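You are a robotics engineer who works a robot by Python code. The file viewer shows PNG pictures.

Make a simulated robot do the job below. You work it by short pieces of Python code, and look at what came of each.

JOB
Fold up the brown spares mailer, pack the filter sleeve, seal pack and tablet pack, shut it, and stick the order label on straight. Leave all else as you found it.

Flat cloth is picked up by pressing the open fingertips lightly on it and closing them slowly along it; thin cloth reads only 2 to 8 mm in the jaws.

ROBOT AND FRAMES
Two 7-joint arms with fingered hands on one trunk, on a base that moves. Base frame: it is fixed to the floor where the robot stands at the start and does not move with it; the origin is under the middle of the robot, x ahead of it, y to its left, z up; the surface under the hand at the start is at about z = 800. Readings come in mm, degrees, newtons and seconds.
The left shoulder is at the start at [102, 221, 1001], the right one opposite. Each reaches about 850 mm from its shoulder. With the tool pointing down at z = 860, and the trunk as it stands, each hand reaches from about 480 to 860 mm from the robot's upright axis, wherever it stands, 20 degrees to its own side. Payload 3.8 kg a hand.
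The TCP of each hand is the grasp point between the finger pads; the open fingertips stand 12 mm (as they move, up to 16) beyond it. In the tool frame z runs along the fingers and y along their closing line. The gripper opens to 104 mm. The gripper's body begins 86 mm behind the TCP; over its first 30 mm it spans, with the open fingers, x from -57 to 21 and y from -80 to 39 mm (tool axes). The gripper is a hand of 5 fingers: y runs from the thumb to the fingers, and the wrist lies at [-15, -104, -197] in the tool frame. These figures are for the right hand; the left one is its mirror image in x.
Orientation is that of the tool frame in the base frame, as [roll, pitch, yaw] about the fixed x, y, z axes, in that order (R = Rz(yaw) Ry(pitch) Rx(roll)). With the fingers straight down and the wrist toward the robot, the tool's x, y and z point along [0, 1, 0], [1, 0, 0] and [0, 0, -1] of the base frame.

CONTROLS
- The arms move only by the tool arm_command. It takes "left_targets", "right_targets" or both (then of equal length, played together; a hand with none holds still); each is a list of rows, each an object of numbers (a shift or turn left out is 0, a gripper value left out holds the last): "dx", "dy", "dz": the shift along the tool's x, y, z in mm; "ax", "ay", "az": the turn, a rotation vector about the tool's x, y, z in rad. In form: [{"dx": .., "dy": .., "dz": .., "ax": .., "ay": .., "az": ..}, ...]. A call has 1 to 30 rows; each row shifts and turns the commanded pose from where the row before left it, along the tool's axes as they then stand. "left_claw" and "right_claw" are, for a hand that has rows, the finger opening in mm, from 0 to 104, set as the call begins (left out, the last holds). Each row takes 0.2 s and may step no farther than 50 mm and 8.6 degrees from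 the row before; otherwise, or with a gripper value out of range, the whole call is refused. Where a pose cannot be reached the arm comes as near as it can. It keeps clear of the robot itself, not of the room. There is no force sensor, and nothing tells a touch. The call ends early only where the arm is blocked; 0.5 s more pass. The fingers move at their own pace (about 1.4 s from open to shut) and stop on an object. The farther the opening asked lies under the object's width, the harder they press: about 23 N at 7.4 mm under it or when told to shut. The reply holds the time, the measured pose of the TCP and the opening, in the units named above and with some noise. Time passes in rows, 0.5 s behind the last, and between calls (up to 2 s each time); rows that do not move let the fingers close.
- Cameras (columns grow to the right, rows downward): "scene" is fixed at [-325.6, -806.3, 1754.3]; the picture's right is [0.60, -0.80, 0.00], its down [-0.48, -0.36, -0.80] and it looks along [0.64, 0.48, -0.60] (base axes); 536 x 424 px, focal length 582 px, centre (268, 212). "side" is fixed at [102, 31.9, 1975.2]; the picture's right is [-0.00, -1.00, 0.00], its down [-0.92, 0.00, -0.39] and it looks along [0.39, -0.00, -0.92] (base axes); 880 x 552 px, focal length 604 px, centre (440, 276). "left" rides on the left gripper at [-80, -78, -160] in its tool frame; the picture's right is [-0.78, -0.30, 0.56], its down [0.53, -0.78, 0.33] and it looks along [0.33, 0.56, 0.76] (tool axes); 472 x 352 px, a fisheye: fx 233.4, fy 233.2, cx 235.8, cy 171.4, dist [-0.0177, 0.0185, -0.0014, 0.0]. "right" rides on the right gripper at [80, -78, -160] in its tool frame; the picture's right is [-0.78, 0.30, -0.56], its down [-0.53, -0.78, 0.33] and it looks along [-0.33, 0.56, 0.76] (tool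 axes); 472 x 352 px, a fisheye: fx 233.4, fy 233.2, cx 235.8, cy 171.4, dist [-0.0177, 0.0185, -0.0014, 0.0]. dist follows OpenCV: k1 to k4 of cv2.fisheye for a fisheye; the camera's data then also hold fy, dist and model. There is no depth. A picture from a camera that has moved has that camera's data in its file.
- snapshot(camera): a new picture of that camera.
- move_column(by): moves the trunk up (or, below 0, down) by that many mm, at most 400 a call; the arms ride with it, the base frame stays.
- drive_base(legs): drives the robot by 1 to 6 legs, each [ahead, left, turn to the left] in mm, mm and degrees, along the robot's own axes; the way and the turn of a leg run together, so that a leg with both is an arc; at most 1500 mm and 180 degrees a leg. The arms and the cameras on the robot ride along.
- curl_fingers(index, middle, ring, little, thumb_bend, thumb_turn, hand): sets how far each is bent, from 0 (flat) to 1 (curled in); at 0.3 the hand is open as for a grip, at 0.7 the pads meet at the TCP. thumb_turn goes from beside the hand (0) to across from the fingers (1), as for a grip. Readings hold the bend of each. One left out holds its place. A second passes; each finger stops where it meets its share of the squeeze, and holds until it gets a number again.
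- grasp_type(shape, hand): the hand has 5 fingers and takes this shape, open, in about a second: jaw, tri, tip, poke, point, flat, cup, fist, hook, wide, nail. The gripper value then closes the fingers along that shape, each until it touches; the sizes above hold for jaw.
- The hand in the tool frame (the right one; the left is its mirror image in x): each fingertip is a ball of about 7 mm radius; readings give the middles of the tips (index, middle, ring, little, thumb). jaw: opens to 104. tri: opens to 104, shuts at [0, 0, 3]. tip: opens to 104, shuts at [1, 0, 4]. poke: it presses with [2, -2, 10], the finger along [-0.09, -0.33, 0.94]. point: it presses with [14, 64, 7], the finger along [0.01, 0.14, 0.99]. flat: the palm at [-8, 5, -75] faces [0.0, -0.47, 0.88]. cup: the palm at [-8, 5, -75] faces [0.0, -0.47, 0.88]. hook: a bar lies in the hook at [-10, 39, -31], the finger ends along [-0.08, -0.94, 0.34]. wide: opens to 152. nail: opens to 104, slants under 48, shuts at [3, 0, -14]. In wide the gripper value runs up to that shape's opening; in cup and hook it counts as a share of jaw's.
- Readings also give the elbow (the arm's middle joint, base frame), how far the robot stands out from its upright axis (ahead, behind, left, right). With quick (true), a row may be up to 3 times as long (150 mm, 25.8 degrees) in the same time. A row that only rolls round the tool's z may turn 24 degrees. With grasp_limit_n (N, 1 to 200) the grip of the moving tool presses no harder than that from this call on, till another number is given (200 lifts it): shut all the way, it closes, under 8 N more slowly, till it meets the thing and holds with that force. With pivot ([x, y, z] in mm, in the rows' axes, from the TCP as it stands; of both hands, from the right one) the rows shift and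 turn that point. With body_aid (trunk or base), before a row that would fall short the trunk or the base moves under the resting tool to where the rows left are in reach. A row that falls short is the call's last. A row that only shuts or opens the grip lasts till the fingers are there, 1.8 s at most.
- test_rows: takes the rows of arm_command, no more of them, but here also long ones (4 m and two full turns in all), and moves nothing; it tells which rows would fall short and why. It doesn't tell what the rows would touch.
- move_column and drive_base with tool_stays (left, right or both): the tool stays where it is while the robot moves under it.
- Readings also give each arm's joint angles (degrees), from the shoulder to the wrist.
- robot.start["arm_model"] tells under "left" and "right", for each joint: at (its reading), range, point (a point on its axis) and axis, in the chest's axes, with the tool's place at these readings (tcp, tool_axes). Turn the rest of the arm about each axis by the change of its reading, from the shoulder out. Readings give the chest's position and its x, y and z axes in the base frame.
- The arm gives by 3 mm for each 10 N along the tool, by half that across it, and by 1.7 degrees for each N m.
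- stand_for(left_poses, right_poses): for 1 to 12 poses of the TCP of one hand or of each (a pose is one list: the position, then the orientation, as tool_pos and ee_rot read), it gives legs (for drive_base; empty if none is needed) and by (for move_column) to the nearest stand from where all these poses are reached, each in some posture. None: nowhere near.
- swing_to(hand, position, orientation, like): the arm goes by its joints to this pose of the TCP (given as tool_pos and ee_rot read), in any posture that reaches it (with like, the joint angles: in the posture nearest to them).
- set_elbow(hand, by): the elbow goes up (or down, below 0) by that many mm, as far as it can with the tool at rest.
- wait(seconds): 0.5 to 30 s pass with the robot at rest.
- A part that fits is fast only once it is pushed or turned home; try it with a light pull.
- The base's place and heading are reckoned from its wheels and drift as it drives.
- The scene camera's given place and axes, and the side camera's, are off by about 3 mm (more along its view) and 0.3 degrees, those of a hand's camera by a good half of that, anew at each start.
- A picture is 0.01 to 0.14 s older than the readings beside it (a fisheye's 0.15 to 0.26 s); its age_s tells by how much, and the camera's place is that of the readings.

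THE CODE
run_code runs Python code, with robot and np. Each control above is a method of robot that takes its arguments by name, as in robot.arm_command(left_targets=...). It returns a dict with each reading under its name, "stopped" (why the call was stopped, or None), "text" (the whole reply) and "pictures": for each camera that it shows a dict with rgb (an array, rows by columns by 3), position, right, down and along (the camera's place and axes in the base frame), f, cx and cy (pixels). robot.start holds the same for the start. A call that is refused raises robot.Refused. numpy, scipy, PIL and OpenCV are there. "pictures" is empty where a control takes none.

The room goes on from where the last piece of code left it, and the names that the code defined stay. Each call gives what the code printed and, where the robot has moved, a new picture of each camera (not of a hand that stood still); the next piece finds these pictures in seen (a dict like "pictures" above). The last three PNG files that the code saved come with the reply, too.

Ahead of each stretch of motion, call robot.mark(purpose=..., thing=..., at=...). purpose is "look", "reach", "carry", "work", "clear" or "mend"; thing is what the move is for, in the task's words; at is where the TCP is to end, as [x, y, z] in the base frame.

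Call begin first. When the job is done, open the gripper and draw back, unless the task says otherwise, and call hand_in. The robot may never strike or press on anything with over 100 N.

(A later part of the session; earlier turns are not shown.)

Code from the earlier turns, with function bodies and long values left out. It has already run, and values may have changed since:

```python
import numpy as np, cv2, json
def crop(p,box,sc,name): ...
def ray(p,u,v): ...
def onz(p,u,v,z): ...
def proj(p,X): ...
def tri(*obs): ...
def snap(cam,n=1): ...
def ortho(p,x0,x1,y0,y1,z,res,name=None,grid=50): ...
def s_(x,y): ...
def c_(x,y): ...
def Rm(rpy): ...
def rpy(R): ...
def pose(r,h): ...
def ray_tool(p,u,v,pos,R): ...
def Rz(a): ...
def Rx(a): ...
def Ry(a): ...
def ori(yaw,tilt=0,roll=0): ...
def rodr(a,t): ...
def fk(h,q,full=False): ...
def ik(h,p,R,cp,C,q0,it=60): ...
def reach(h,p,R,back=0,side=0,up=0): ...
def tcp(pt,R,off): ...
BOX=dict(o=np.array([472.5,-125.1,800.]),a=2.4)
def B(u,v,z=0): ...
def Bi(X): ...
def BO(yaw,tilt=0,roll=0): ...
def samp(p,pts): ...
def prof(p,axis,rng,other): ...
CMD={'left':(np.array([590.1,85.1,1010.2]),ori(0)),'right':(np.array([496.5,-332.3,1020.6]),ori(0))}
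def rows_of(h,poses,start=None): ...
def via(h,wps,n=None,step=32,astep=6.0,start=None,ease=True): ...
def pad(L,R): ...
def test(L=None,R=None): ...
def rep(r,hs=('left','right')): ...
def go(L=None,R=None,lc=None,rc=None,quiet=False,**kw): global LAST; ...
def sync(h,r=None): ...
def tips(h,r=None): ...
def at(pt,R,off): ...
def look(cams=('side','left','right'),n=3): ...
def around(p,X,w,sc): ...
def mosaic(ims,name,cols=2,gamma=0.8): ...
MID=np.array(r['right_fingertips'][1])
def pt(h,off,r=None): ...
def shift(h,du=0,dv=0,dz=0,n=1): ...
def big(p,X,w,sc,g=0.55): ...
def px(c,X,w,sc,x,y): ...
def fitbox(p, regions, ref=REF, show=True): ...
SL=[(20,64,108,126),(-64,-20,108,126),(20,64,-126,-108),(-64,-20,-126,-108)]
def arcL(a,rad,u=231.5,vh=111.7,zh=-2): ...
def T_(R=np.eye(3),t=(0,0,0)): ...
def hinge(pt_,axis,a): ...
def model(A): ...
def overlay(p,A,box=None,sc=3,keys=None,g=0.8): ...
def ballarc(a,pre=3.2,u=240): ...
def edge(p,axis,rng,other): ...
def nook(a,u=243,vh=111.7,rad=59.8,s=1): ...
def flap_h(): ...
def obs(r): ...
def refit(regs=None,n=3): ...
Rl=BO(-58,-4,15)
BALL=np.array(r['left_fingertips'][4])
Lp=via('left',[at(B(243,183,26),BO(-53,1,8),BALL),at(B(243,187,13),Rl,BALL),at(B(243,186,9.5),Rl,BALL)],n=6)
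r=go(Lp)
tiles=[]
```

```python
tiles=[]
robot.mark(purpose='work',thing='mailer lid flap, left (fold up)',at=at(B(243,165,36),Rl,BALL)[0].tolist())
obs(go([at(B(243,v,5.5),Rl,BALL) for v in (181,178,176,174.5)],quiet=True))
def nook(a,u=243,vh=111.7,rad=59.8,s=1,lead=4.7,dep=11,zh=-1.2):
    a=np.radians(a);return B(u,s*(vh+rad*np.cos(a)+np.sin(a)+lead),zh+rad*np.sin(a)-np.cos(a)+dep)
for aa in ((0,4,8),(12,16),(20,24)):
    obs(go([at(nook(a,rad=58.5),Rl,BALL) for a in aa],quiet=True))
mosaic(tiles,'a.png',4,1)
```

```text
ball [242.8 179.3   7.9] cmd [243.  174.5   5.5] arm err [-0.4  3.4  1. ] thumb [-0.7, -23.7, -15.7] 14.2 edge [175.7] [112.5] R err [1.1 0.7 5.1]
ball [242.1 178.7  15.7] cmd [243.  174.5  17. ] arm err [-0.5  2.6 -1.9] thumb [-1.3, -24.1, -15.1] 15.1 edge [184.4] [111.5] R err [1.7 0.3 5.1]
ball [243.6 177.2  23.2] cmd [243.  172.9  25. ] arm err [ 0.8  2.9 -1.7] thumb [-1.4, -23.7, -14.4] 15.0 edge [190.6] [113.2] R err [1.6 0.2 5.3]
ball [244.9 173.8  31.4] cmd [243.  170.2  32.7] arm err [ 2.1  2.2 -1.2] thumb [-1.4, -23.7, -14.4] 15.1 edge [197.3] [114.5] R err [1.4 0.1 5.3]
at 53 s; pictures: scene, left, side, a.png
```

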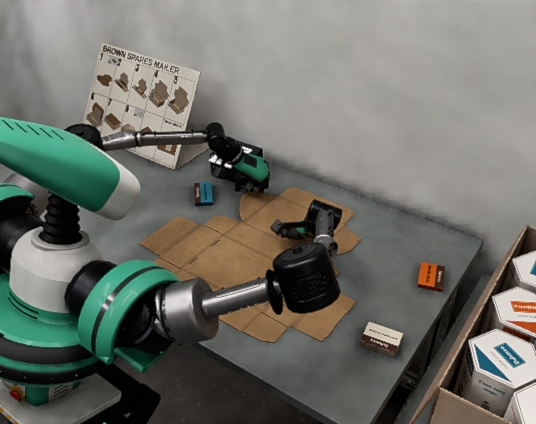

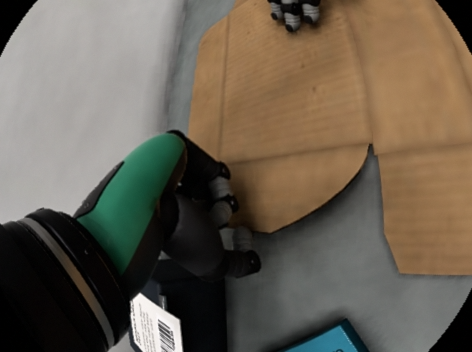

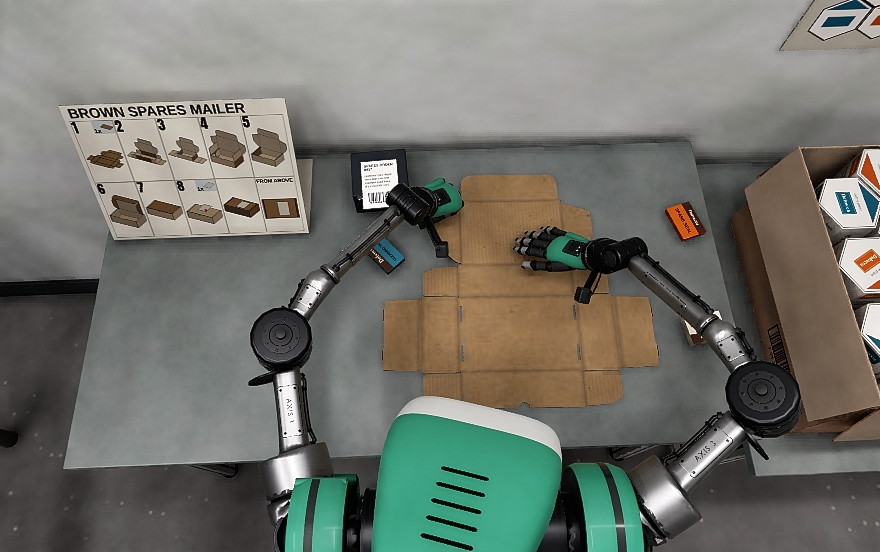

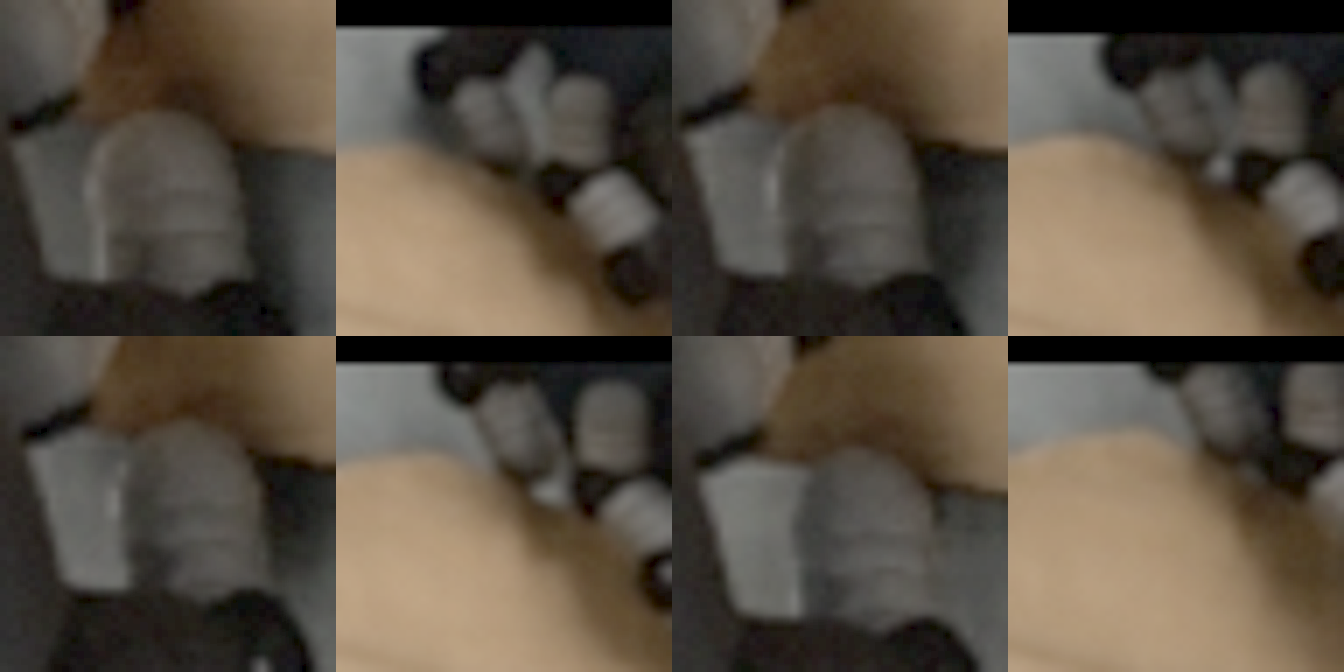

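```python
tiles=[]
robot.mark(purpose='work',thing='mailer lid flap, left (fold up)',at=at(nook(65,rad=59),Rl,BALL)[0].tolist())
for aa,rad in (((29,34,39,44),58.5),((49,54,60,66),59)):
    r=go([at(nook(a,rad=rad),Rl,BALL) for a in aa]);print(tips('left')[4],Bi(CMD['left'][0]+CMD['left'][1]@BALL),r['left_fingertips'][4])
    V=look(('left','right'),1);tiles+=[overlay(V['left'],dict(dL=aa[-1]),(130,60,400,330),2.4),overlay(V['right'],dict(dL=aa[-1]),(130,0,330,200),3.2)]
mosaic(tiles,'a.png',2,1)
```

```text
t 54.5 stopped: None
  left box [260.8 145.6  35.4] err [1.5 1.7 0.8] rot err [-0.2 -0.3 -0. ] w 15.1 q [ 118   17 -100   60   96  -52  -18] elb [ 387  276 1046]
[244.4 162.2  50.4] [243.  159.2  49.7] [-1.4, -23.7, -14.4]
t 55.8 stopped: None
  left box [258.7 128.1  47.6] err [-0.6  1.9 -0.6] rot err [-0.2 -0.3 -0. ] w 14.9 q [ 119   14 -101   57   98  -53  -18] elb [ 384  263 1053]
[242.1 144.9  63.2] [243.  141.3  63.3] [-1.3, -24.0, -15.0]
at 56 s; pictures: scene, left, side, a.png
```

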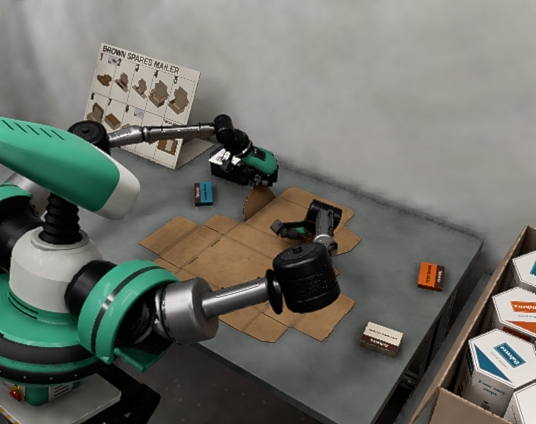

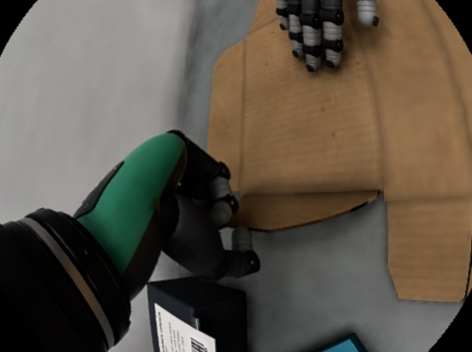

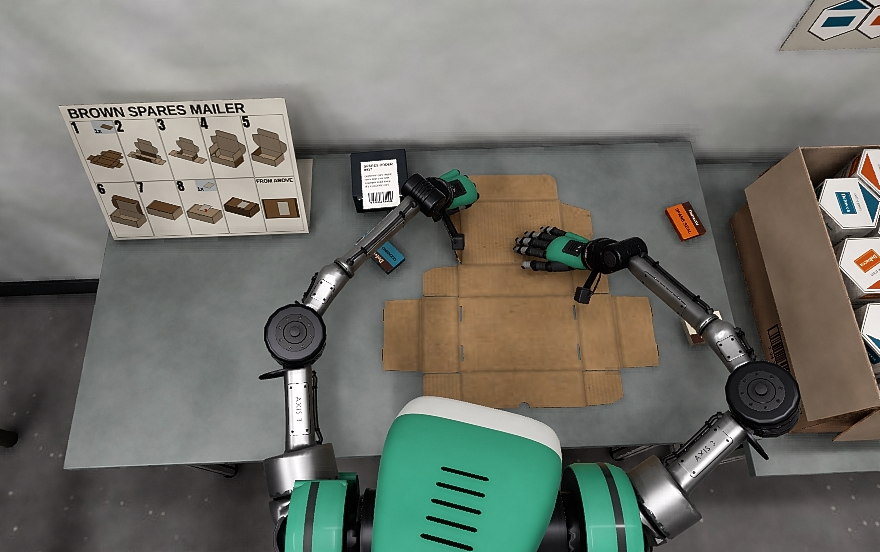

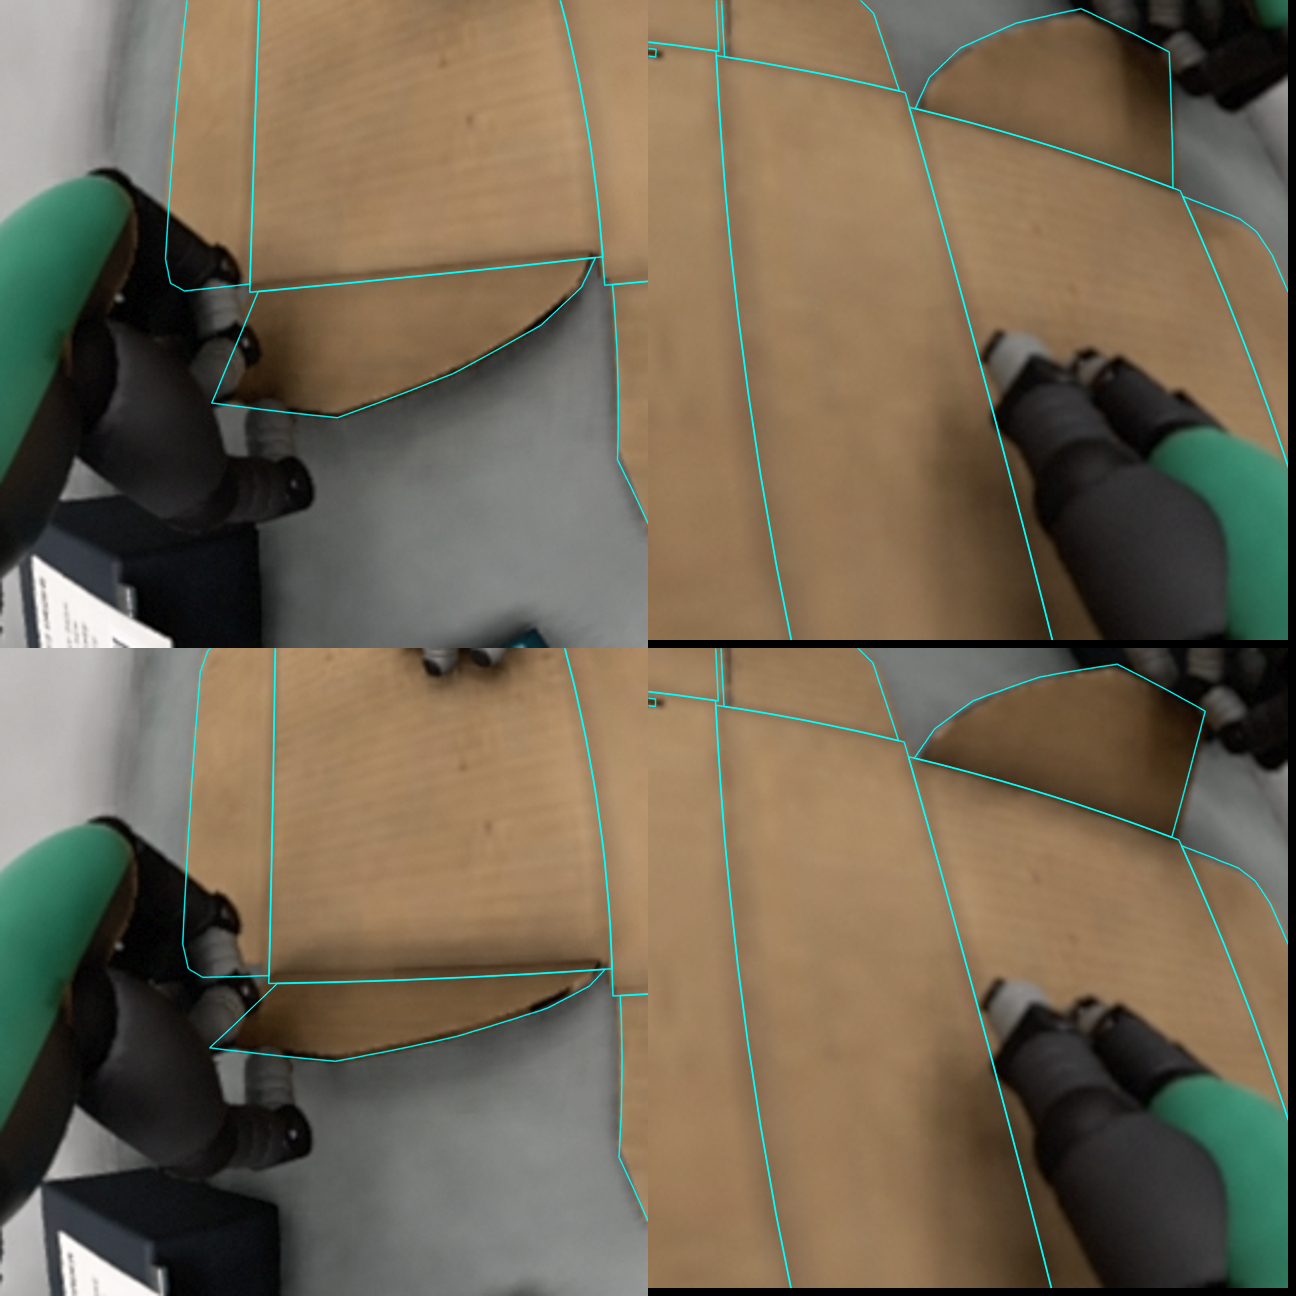

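```python
tiles=[]
robot.mark(purpose='work',thing='mailer lid flap, left (fold past upright)',at=at(nook(122,rad=57.5),Rl,BALL)[0].tolist())
r=go([at(nook(a,rad=rad),Rl,BALL) for a,rad in ((73,59),(81,58.6),(90,58.3),(99,58),(108,57.7),(116,57.5),(122,57.5))])
V=look(('left','right'),1);tiles+=[overlay(V['left'],dict(dL=122),(130,60,400,330),2.4),overlay(V['right'],dict(dL=122),(130,0,330,200),3.2)]
r=go([at(nook(a,rad=rad),Rl,BALL) for a,rad in ((112,57.5),(98,58),(84,58.5),(72,59))])
V=look(('left','right'),1);tiles+=[overlay(V['left'],dict(dL=90),(130,60,400,330),2.4),overlay(V['right'],dict(dL=90),(130,0,330,200),3.2)]
mosaic(tiles,'a.png',2,1)
```

```text
t 57.8 stopped: None
  left box [258.4  72.3  44.5] err [-0.8  0.7  0.5] rot err [-0.1 -0.2  0. ] w 14.6 q [ 117    3 -100   48   97  -54  -17] elb [ 391  213 1045]
t 58.9 stopped: None
  left box [259.9 121.5  51.1] err [0.6 1.2 0.6] rot err [-0.2 -0.3  0.1] w 14.6 q [ 120   12 -101   56   98  -53  -17] elb [ 390  254 1054]
at 59 s; pictures: scene, left, side, a.png
```

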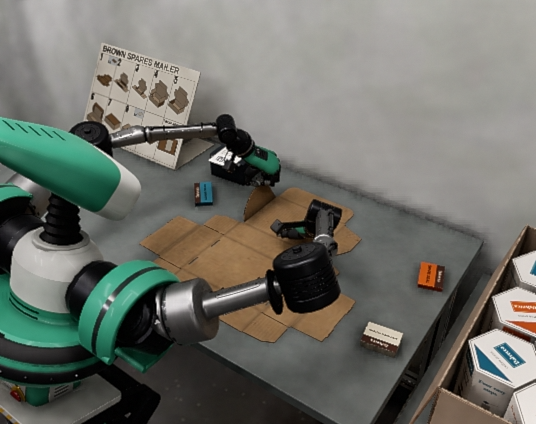

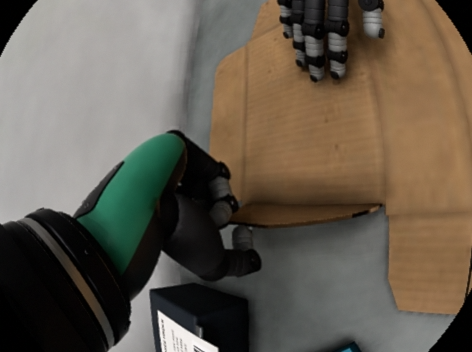

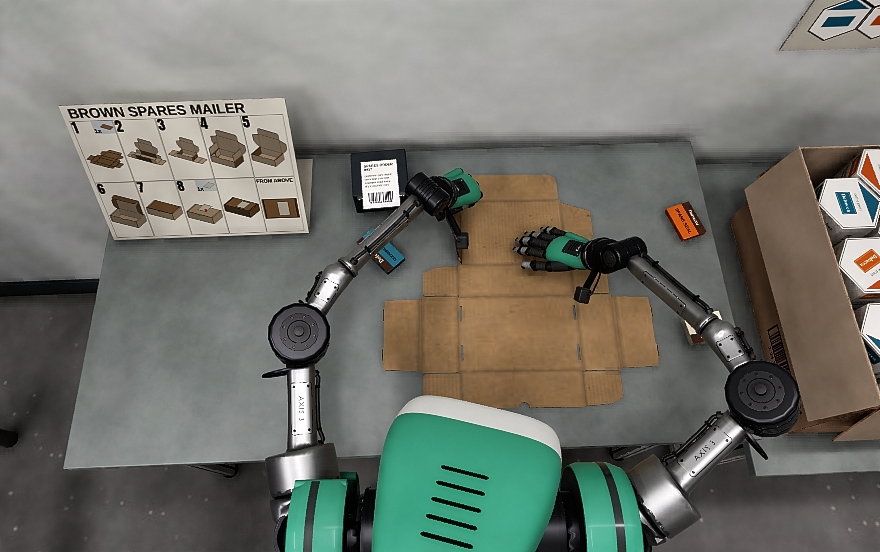

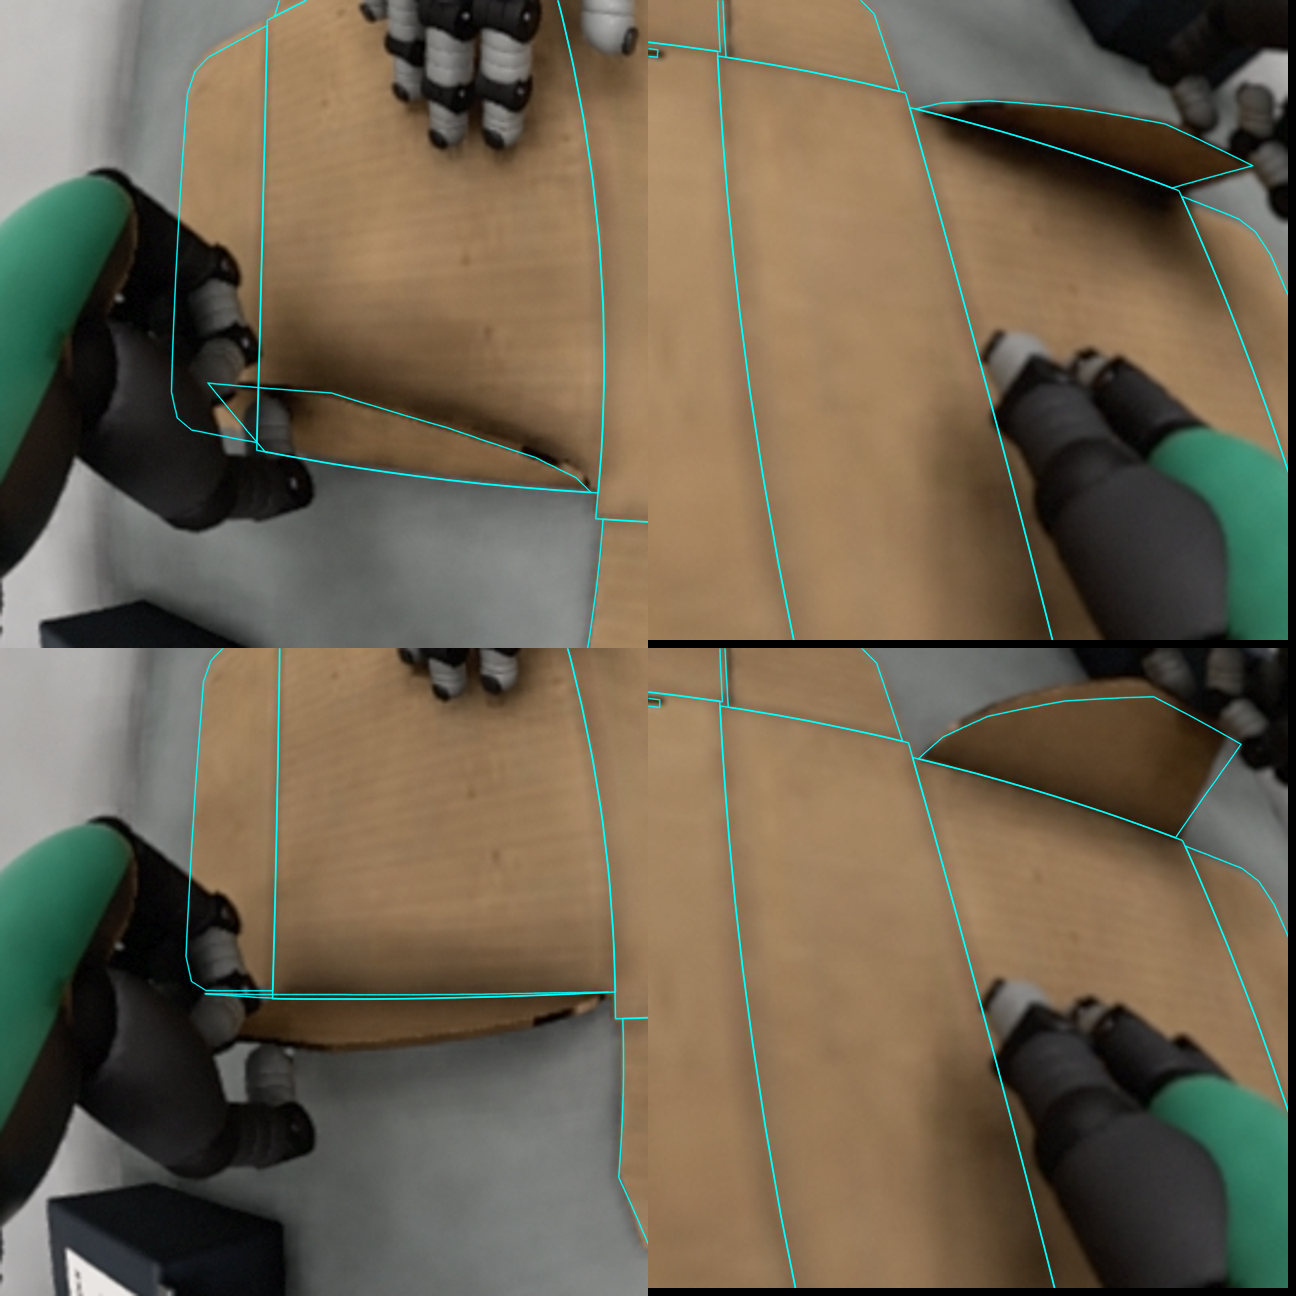

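```python
def fitang(obs_,key,idx,A0=None,panel=None):
    # obs_: list of (picture,u,v) for corner idx of a panel; finds the hinge angle
    best=None
    for a in np.arange(-90,200,0.5):
        A_=dict(A0 or {});A_[key]=a;P=model(A_)[panel or key]
        e=sum(np.sum((proj(p,B(*P[i]))[0]-[u,v])**2) for (p,u,v),i in zip(obs_,idx))
        if best is None or e<best[0]: best=(e,a)
    return best[1],round(float(np.sqrt(best[0]/len(obs_))),1)
V=look(('left','right','side'),3);refit()
mosaic([overlay(V['left'],dict(dL=76),(200,170,400,260),6.4),overlay(V['right'],dict(dL=76),(170,0,330,70),8)],'a.png',1,1)
```

```text
box fit [473.1, -129.49, 1.2] rms 0.22
at 59 s; pictures: a.png
```

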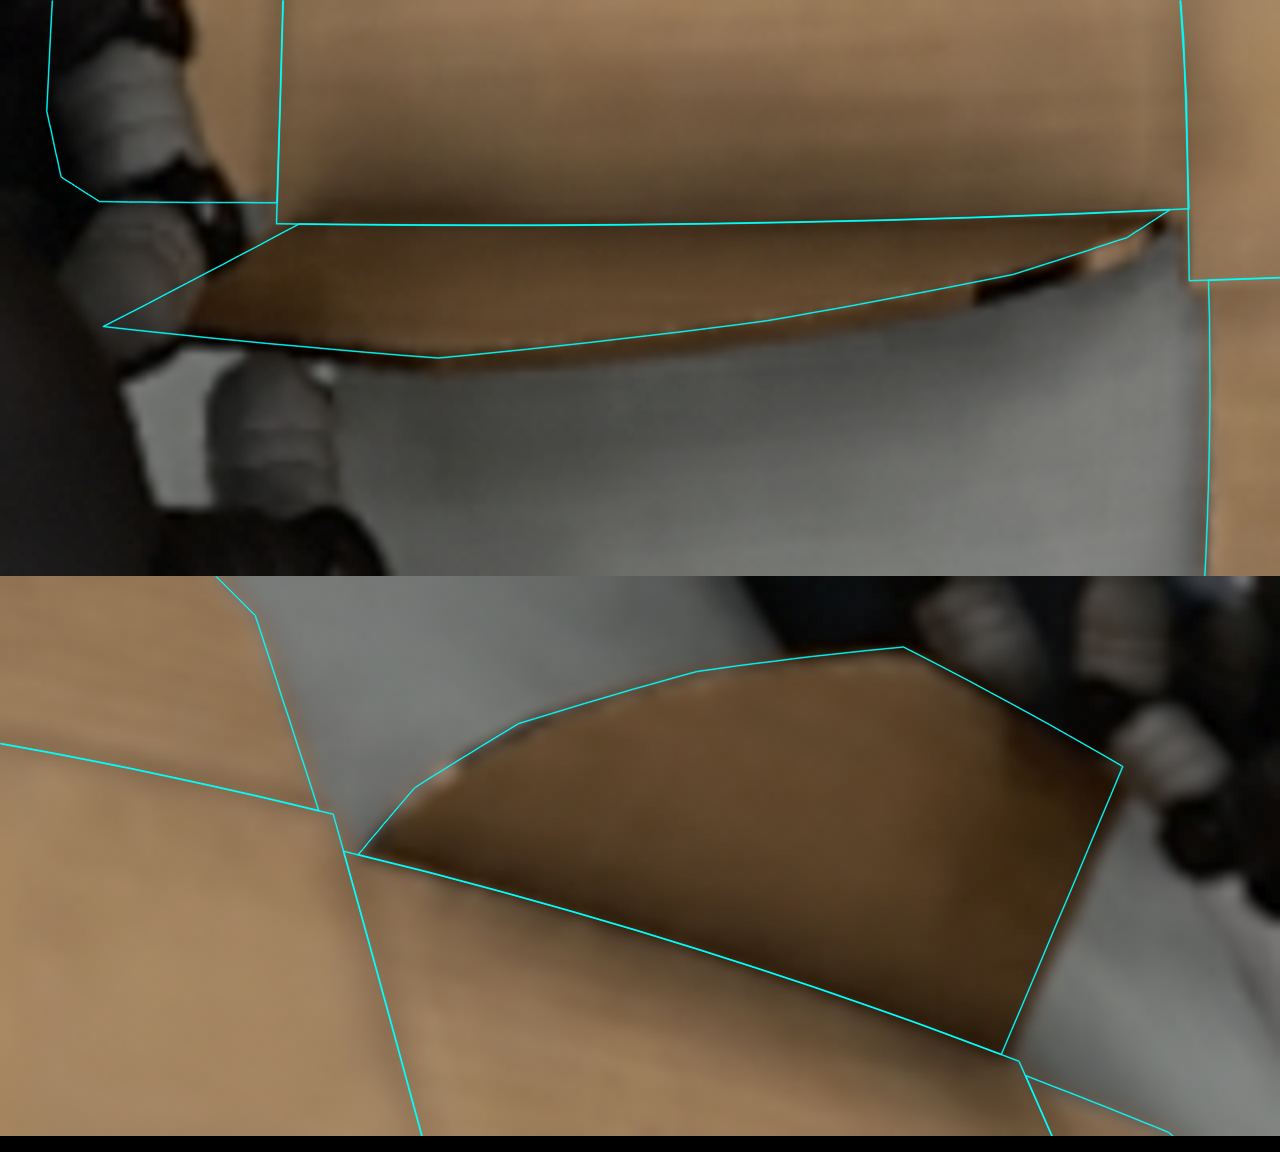

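```python
robot.mark(purpose='work',thing='mailer lid flap, left (crease it so it stays up)',at=at(nook(150,rad=56),Rl,BALL)[0].tolist())
r=go([at(nook(a,rad=rad),Rl,BALL) for a,rad in ((82,58.6),(97,58),(112,57.5),(126,57),(137,56.5),(145,56),(150,56))])
V=look(('left',),1);tiles=[overlay(V['left'],dict(dL=150),(130,60,400,330),2.4)]
robot.mark(purpose='clear',thing='mailer lid flap, left',at=at(B(243,135,85),Rl,BALL)[0].tolist())
r=go([at(nook(a,rad=rad),Rl,BALL) for a,rad in ((140,56),(122,57),(104,58),(88,60),(78,68),(76,78))])
V=look(('left','right'),2);tiles+=[overlay(V['left'],dict(dL=95),(130,60,400,330),2.4),overlay(V['right'],dict(dL=95),(130,0,330,200),3.2)]
mosaic(tiles,'a.png',2,1)
```

```text
t 60.8 stopped: None
  left box [258.8  55.3  24.9] err [-0.5  2.   1.4] rot err [-0.  -0.1  0.1] w 13.8 q [ 115    0 -100   44   96  -53  -17] elb [ 391  187 1030]
t 62.5 stopped: None
  left box [258.5 123.   69.8] err [-0.8  1.9 -0.3] rot err [-0.1 -0.1  0. ] w 14.1 q [120  12 -99  56  98 -56 -18] elb [ 387  255 1057]
at 62 s; pictures: scene, left, side, a.png
```

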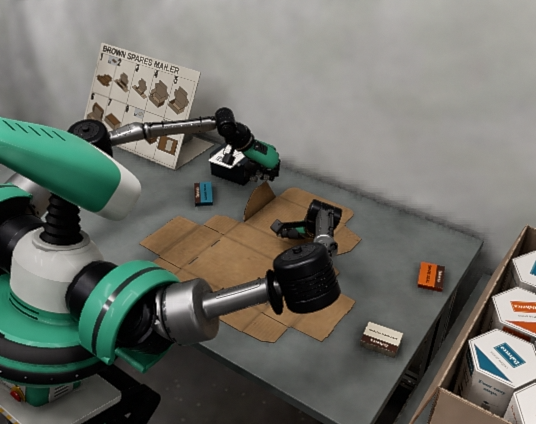

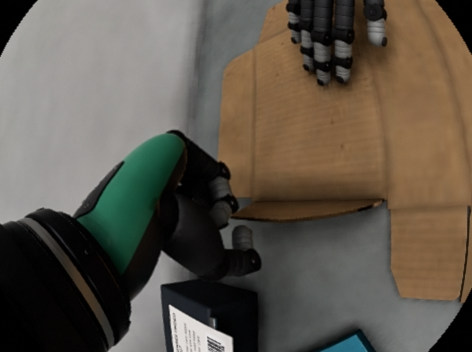

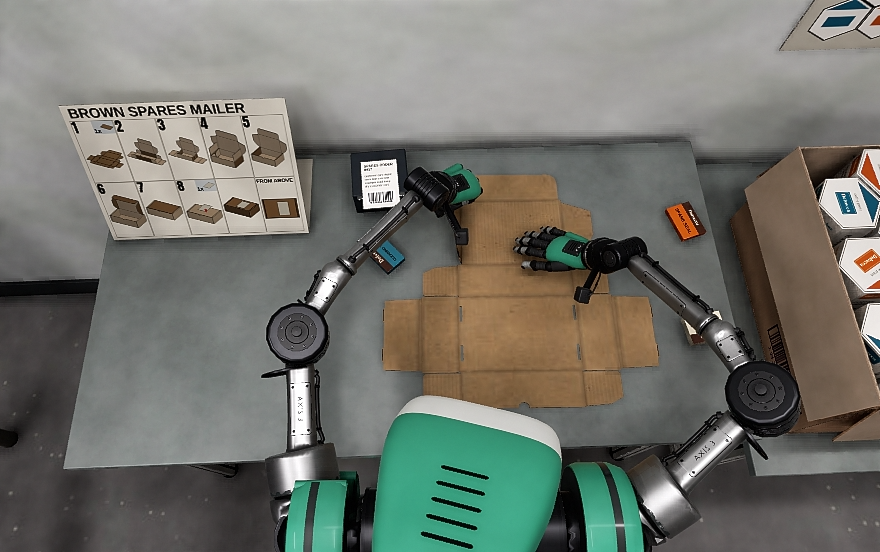

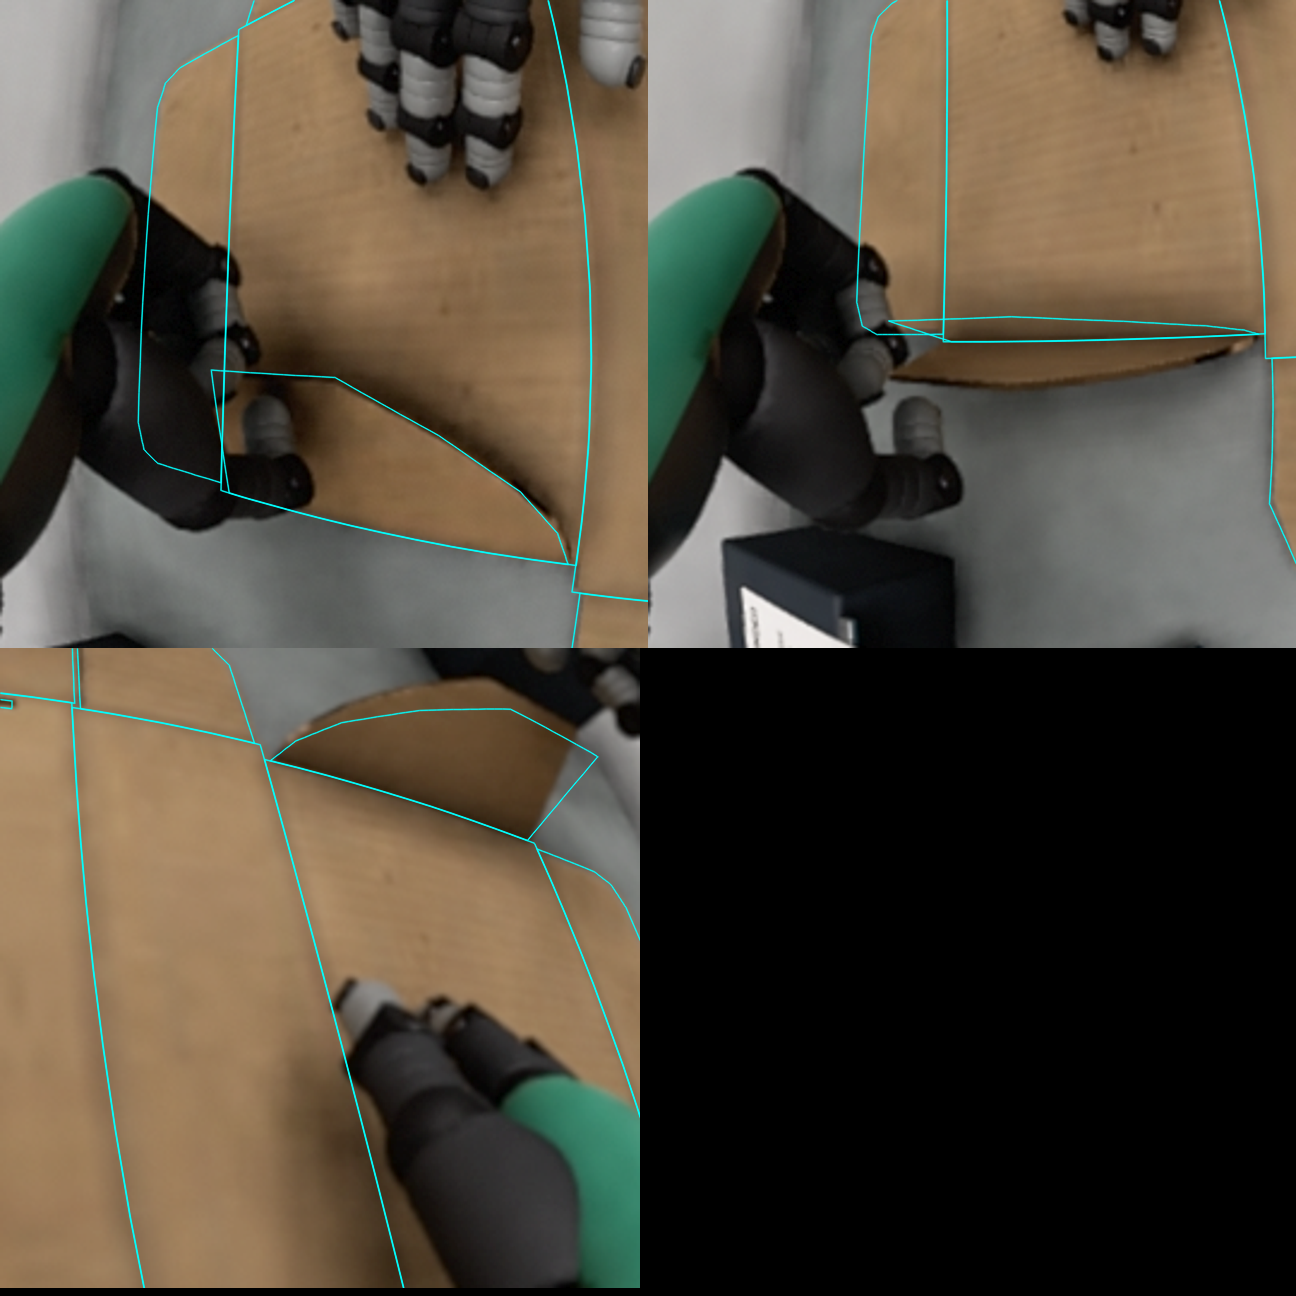

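```python
V=look(('left','right','side'),3);refit()
mosaic([overlay(V['left'],dict(dL=76),(200,170,400,260),6.4),overlay(V['right'],dict(dL=76),(170,0,330,70),8)],'a.png',1,1)
```

```text
box fit [473.1, -129.49, 1.21] rms 0.22
at 62 s; pictures: a.png
```

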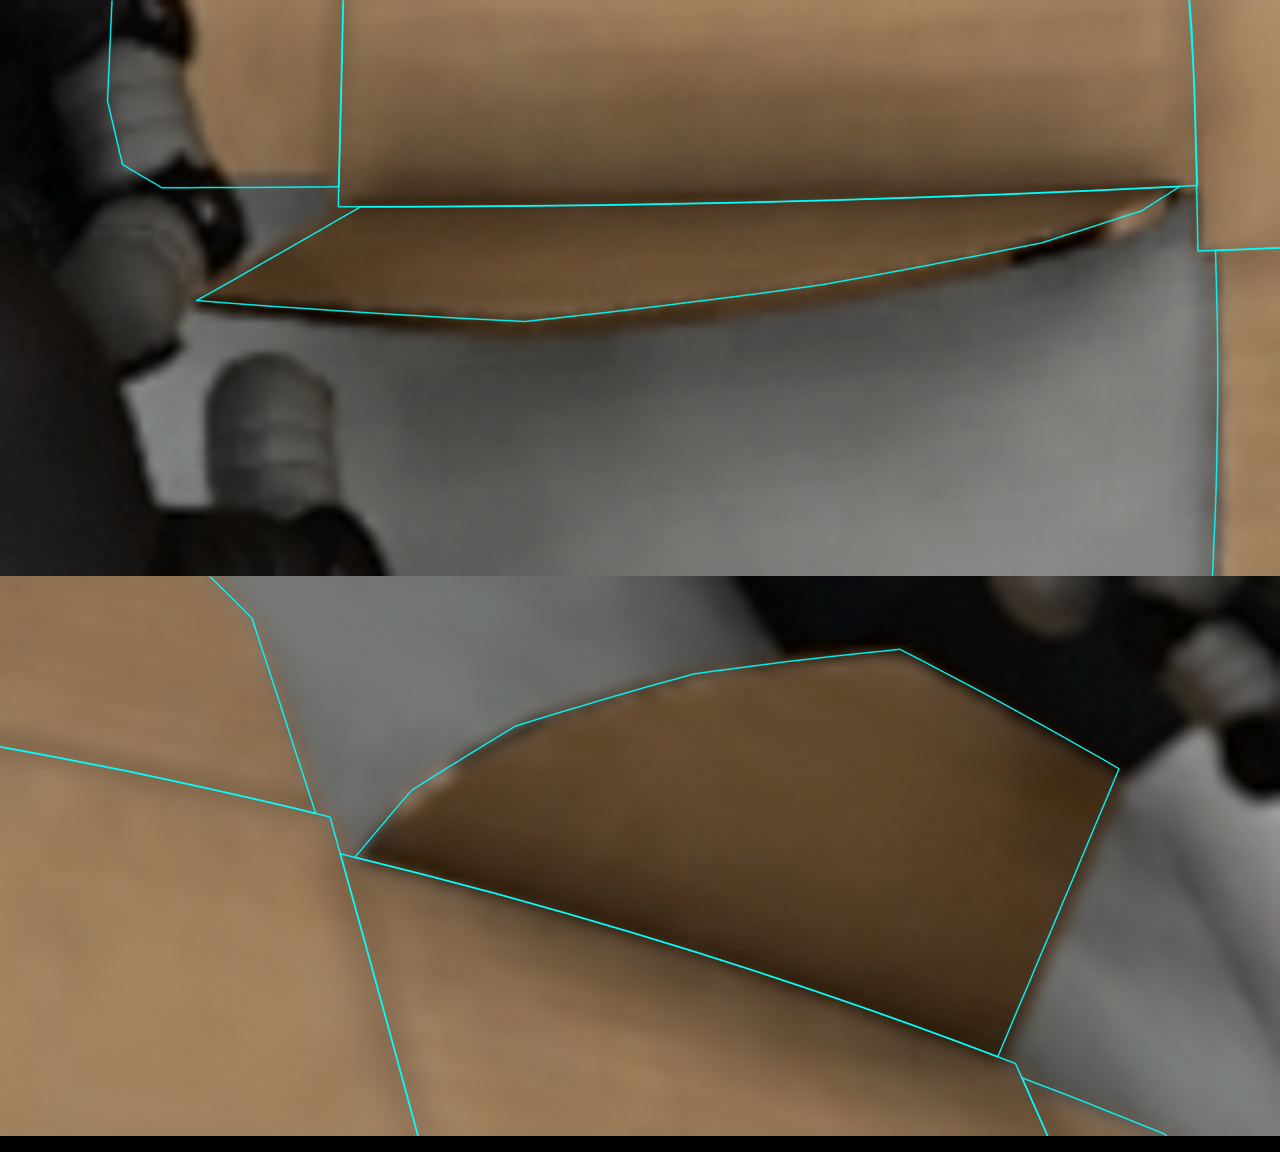

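```python
PIN=np.array([-1,0,4.])
Rl=BO(-82,14);p0=np.array([235,122.8,40.7])
Rr=BO(72,-5)
Lp=via('left',[at(B(236,130,88),BO(-76,10,4),PIN),at(B(*p0),Rl,PIN)],n=10)
Rp=via('right',[at(B(185,-28,28),BO(52,-5),MID),at(B(20,-30,30),Rr,MID),at(B(5,-30,14),Rr,MID),at(B(5,-30,-2),Rr,MID)],n=12)
Lp=[Lp[0]]*0+Lp
def rollL(w,rho,rad=158.6):
    M=rodr(np.array([0,-1.,0]),np.radians(w));d=p0-[79,0,0];k=rad/np.hypot(d[0],d[2]);d=d*[k,1,k]
    Q=Rz(BOX['a'])@rodr(np.array([0,-1.,0]),np.radians(rho))@Rz(-BOX['a'])
    return at(B(*(np.array([79,0,0])+M@d)),Q@Rl,PIN)
rad0=np.hypot(156,40.7);print(rad0)
ws=[2,6,12,19,26,33,40,47,54,61,68,75,82,89,95,100,102]
Up=[rollL(w,w*0.6,rad0) for w in ws]
test(Lp+Up[1::2],Rp)
robot.mark(purpose='reach',thing='mailer lid flap (handle for the back wall); base held by the right hand',at=Lp[-1][0].tolist())
print(tips('left'))
```

```text
161.2218657626812
left hand would fall short: row 18 (row 18: joint 4 at its end (1 is at the shoulder); short by 7.0 mm and 1.0 degrees; the last pose is in reach with the trunk moved by 50.0 mm; with body_aid the robot looks for a place from which the rows are in reach)
left fingertips at the last pose, as now bent (base frame): [[442.0, 19.0, 961.0], [444.0, 11.0, 977.0], [445.0, 18.0, 994.0], [446.0, 22.0, 1006.0], [468.0, 21.0, 949.0]]
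right fingertips at the last pose, as now bent (base frame): [[456.0, -162.0, 805.0], [479.0, -159.0, 799.0], [498.0, -173.0, 804.0], [514.0, -200.0, 818.0], [418.0, -189.0, 830.0]]
[[238.4 124.7 110.9]
 [255.3 121.6 117.3]
 [265.3 131.1 130. ]
 [272.8 136.3 138.3]
 [241.3 138.2  85. ]]
at 62 s; pictures: scene, side
```

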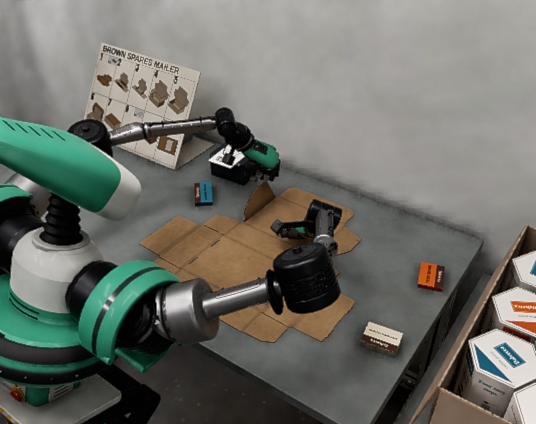

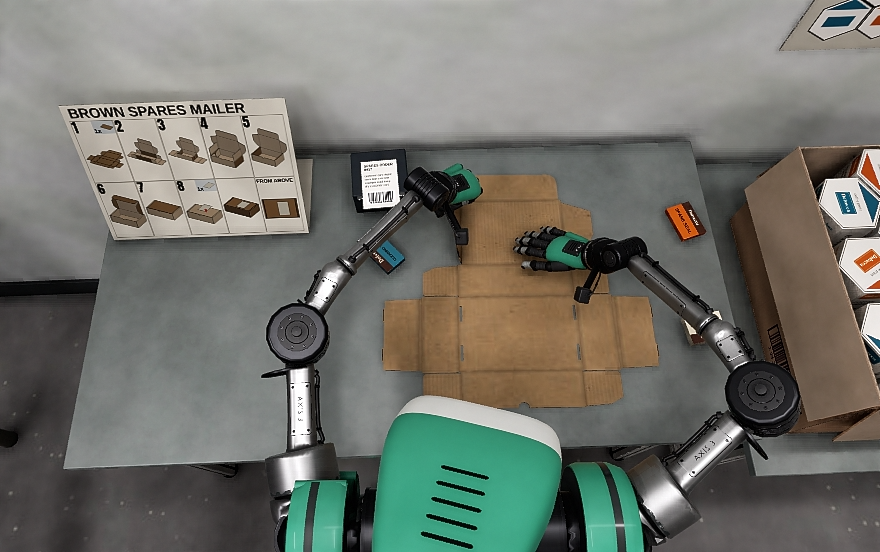

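```python
Rl=BO(-78,14);p0=np.array([250,123.8,45.5]);rad0=np.hypot(p0[0]-79,p0[2])
Lp=via('left',[at(B(248,136,92),Rl,PIN)],n=12)
Lp2=via('left',[at(B(*p0),Rl,PIN)],n=5,start=Lp[-1])
Up=[rollL(w,w*0.45,rad0) for w in ws]
r=test(Lp+Lp2+Up[1::2]+Up[-1:],Rp)
if 'every row is in reach' in r['text']:
    robot.mark(purpose='reach',thing='mailer lid flap (handle for the back wall); base held by the right hand',at=Lp2[-1][0].tolist())
    r=go(Lp,Rp);print(tips('right'))
    r=robot.grasp_type(shape='tip',hand='left');LAST=r
    r=go(Lp2,lc=26);print(r['left_fingertips'],tips('left'))
    refit();A=dict(dL=76);V=look(('left','right'),2)
    mosaic([overlay(V['left'],A,None,1.5),overlay(V['right'],A,None,1.5)],'a.png',2,1)
```

```text
every row is in reach
left fingertips at the last pose, as now bent (base frame): [[432.0, 19.0, 980.0], [439.0, 12.0, 996.0], [444.0, 20.0, 1011.0], [447.0, 25.0, 1022.0], [455.0, 21.0, 962.0]]
right fingertips at the last pose, as now bent (base frame): [[456.0, -162.0, 805.0], [479.0, -159.0, 799.0], [498.0, -173.0, 804.0], [514.0, -200.0, 818.0], [418.0, -189.0, 830.0]]
t 65.4 stopped: None
  left box [248.4 137.1  96. ] err [-0.3 -0.1  0.1] rot err [-0.2 -0.4 -0.2] w 14.1 q [110  15 -78  40 123 -68 -58] elb [ 392  270 1018]
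  right box [ -36.5 -129.6   -8.6] err [ 0.9 -0.7  2.8] rot err [ 0.9 -0.8 -0.2] w 0.1 q [-17  93  34 123 113 -62 -45] elb [ 139 -513 1011]
[[-16.8 -33.9  10.1]
 [  7.4 -27.5   7.4]
 [ 24.9 -45.3   8.6]
 [ 39.3 -73.5  23.4]
 [-56.3 -59.3  33.9]]
t 68.0 stopped: None
  left box [249.4 125.   48.7] err [-1.4 -0.  -0.7] rot err [-0.2 -0.3 -0.1] w 30.9 q [106  14 -78  39 122 -65 -60] elb [395 262 990]
[[0.0, 21.5, 3.4], [8.9, -3.8, -46.6], [25.2, -7.3, -55.2], [37.0, -8.6, -61.4], [-0.2, -23.4, 3.1]] [[253.9 103.7  50.7]
 [254.8 141.6  92.9]
 [269.6 150.4 100.5]
 [280.6 155.5 106.2]
 [244.7 146.4  39.9]]
box fit [473.02, -129.68, 1.08] rms 1.03
at 68 s; pictures: scene, right, left, side, a.png
```

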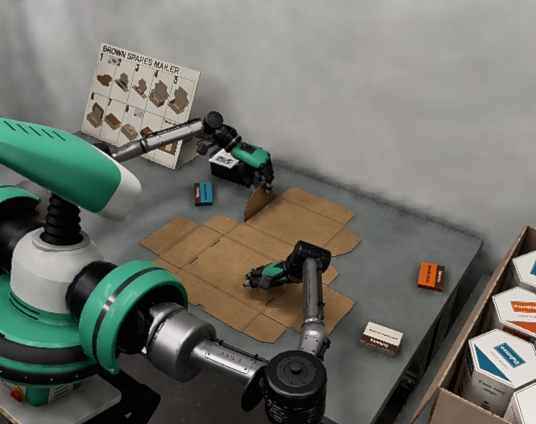

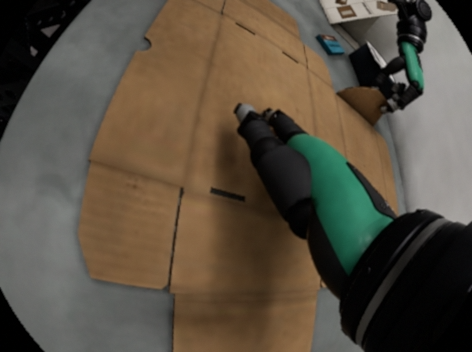

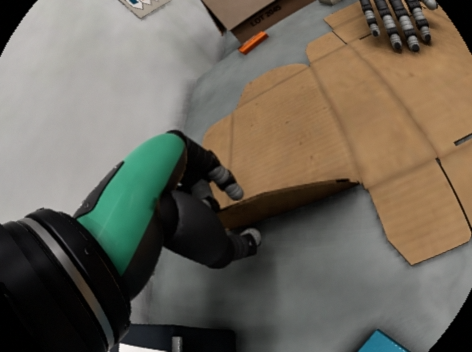

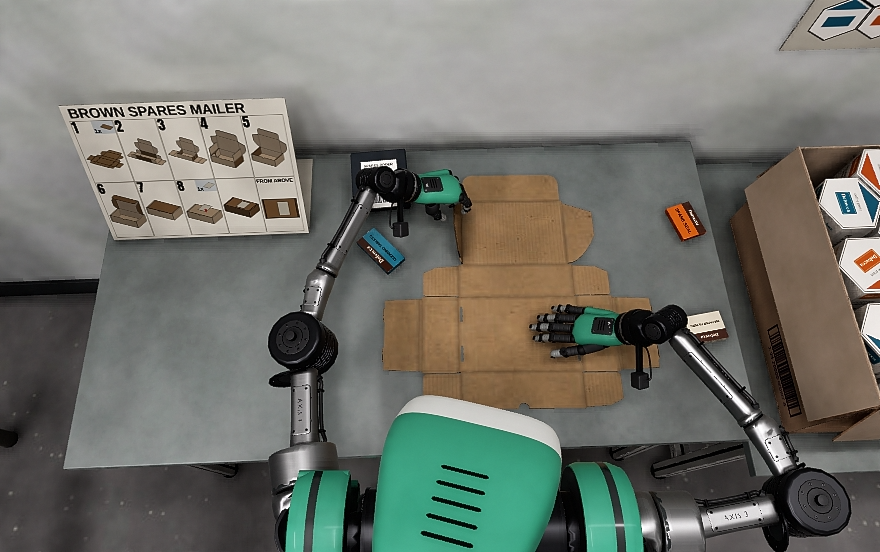

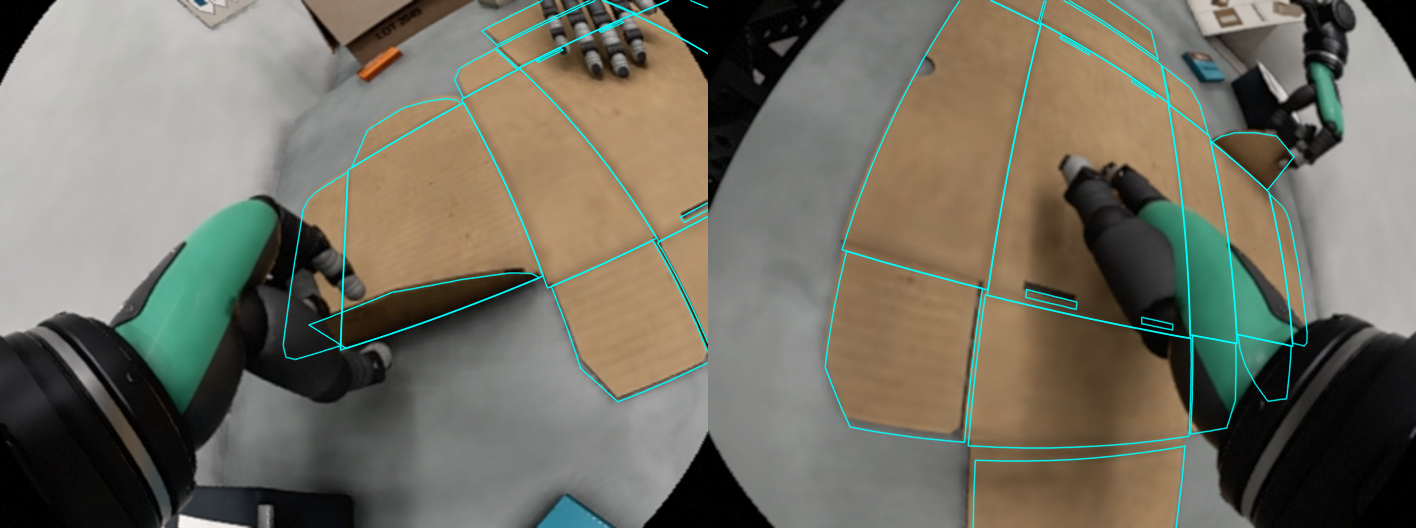

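```python
robot.mark(purpose='work',thing='mailer back wall (raise it by the lid flap)',at=Up[-1][0].tolist())
r=go([CMD['left']],lc=0);print(r['left_fingertips'],r['left_width'])
r=go(Up[:8]);print(r['left_fingertips'],r['left_width'],tips('right')[:3,2])
A=dict(dL=76,b=47);V=look(('left','right','side','scene'),1)
mosaic([overlay(V['left'],A,None,1.5),overlay(V['right'],A,None,1.5),overlay(V['side'],A,(360,130,680,420),2),overlay(V['scene'],A,(120,120,380,350),2.5)],'a.png',2,1)
```

```text
t 69.9 stopped: None
  left box [249.3 125.6  48.9] err [-1.3 -0.1 -0.5] rot err [-0.1 -0.3 -0. ] w 0.3 q [106  14 -78  39 122 -65 -60] elb [390 261 995]
[[-2.2, 4.0, 3.7], [8.5, -4.2, -52.4], [23.7, -7.4, -59.9], [35.9, -8.8, -66.2], [0.0, -7.2, 2.5]] 0.3
t 72.1 stopped: None
  left box [159.5 125.5 159.5] err [-2.  -0.  -0.5] rot err [-0.1 -0.1 -0.1] w 0.3 q [117  40 -83  93 107 -44 -36] elb [ 342  386 1037]
[[-2.2, 4.0, 3.7], [8.2, -3.0, -58.9], [25.4, -5.1, -64.7], [37.3, -6.2, -70.3], [0.5, -7.7, 3.0]] 0.3 [13.8  8.9 13.4]
at 72 s; pictures: scene, left, side, a.png
```

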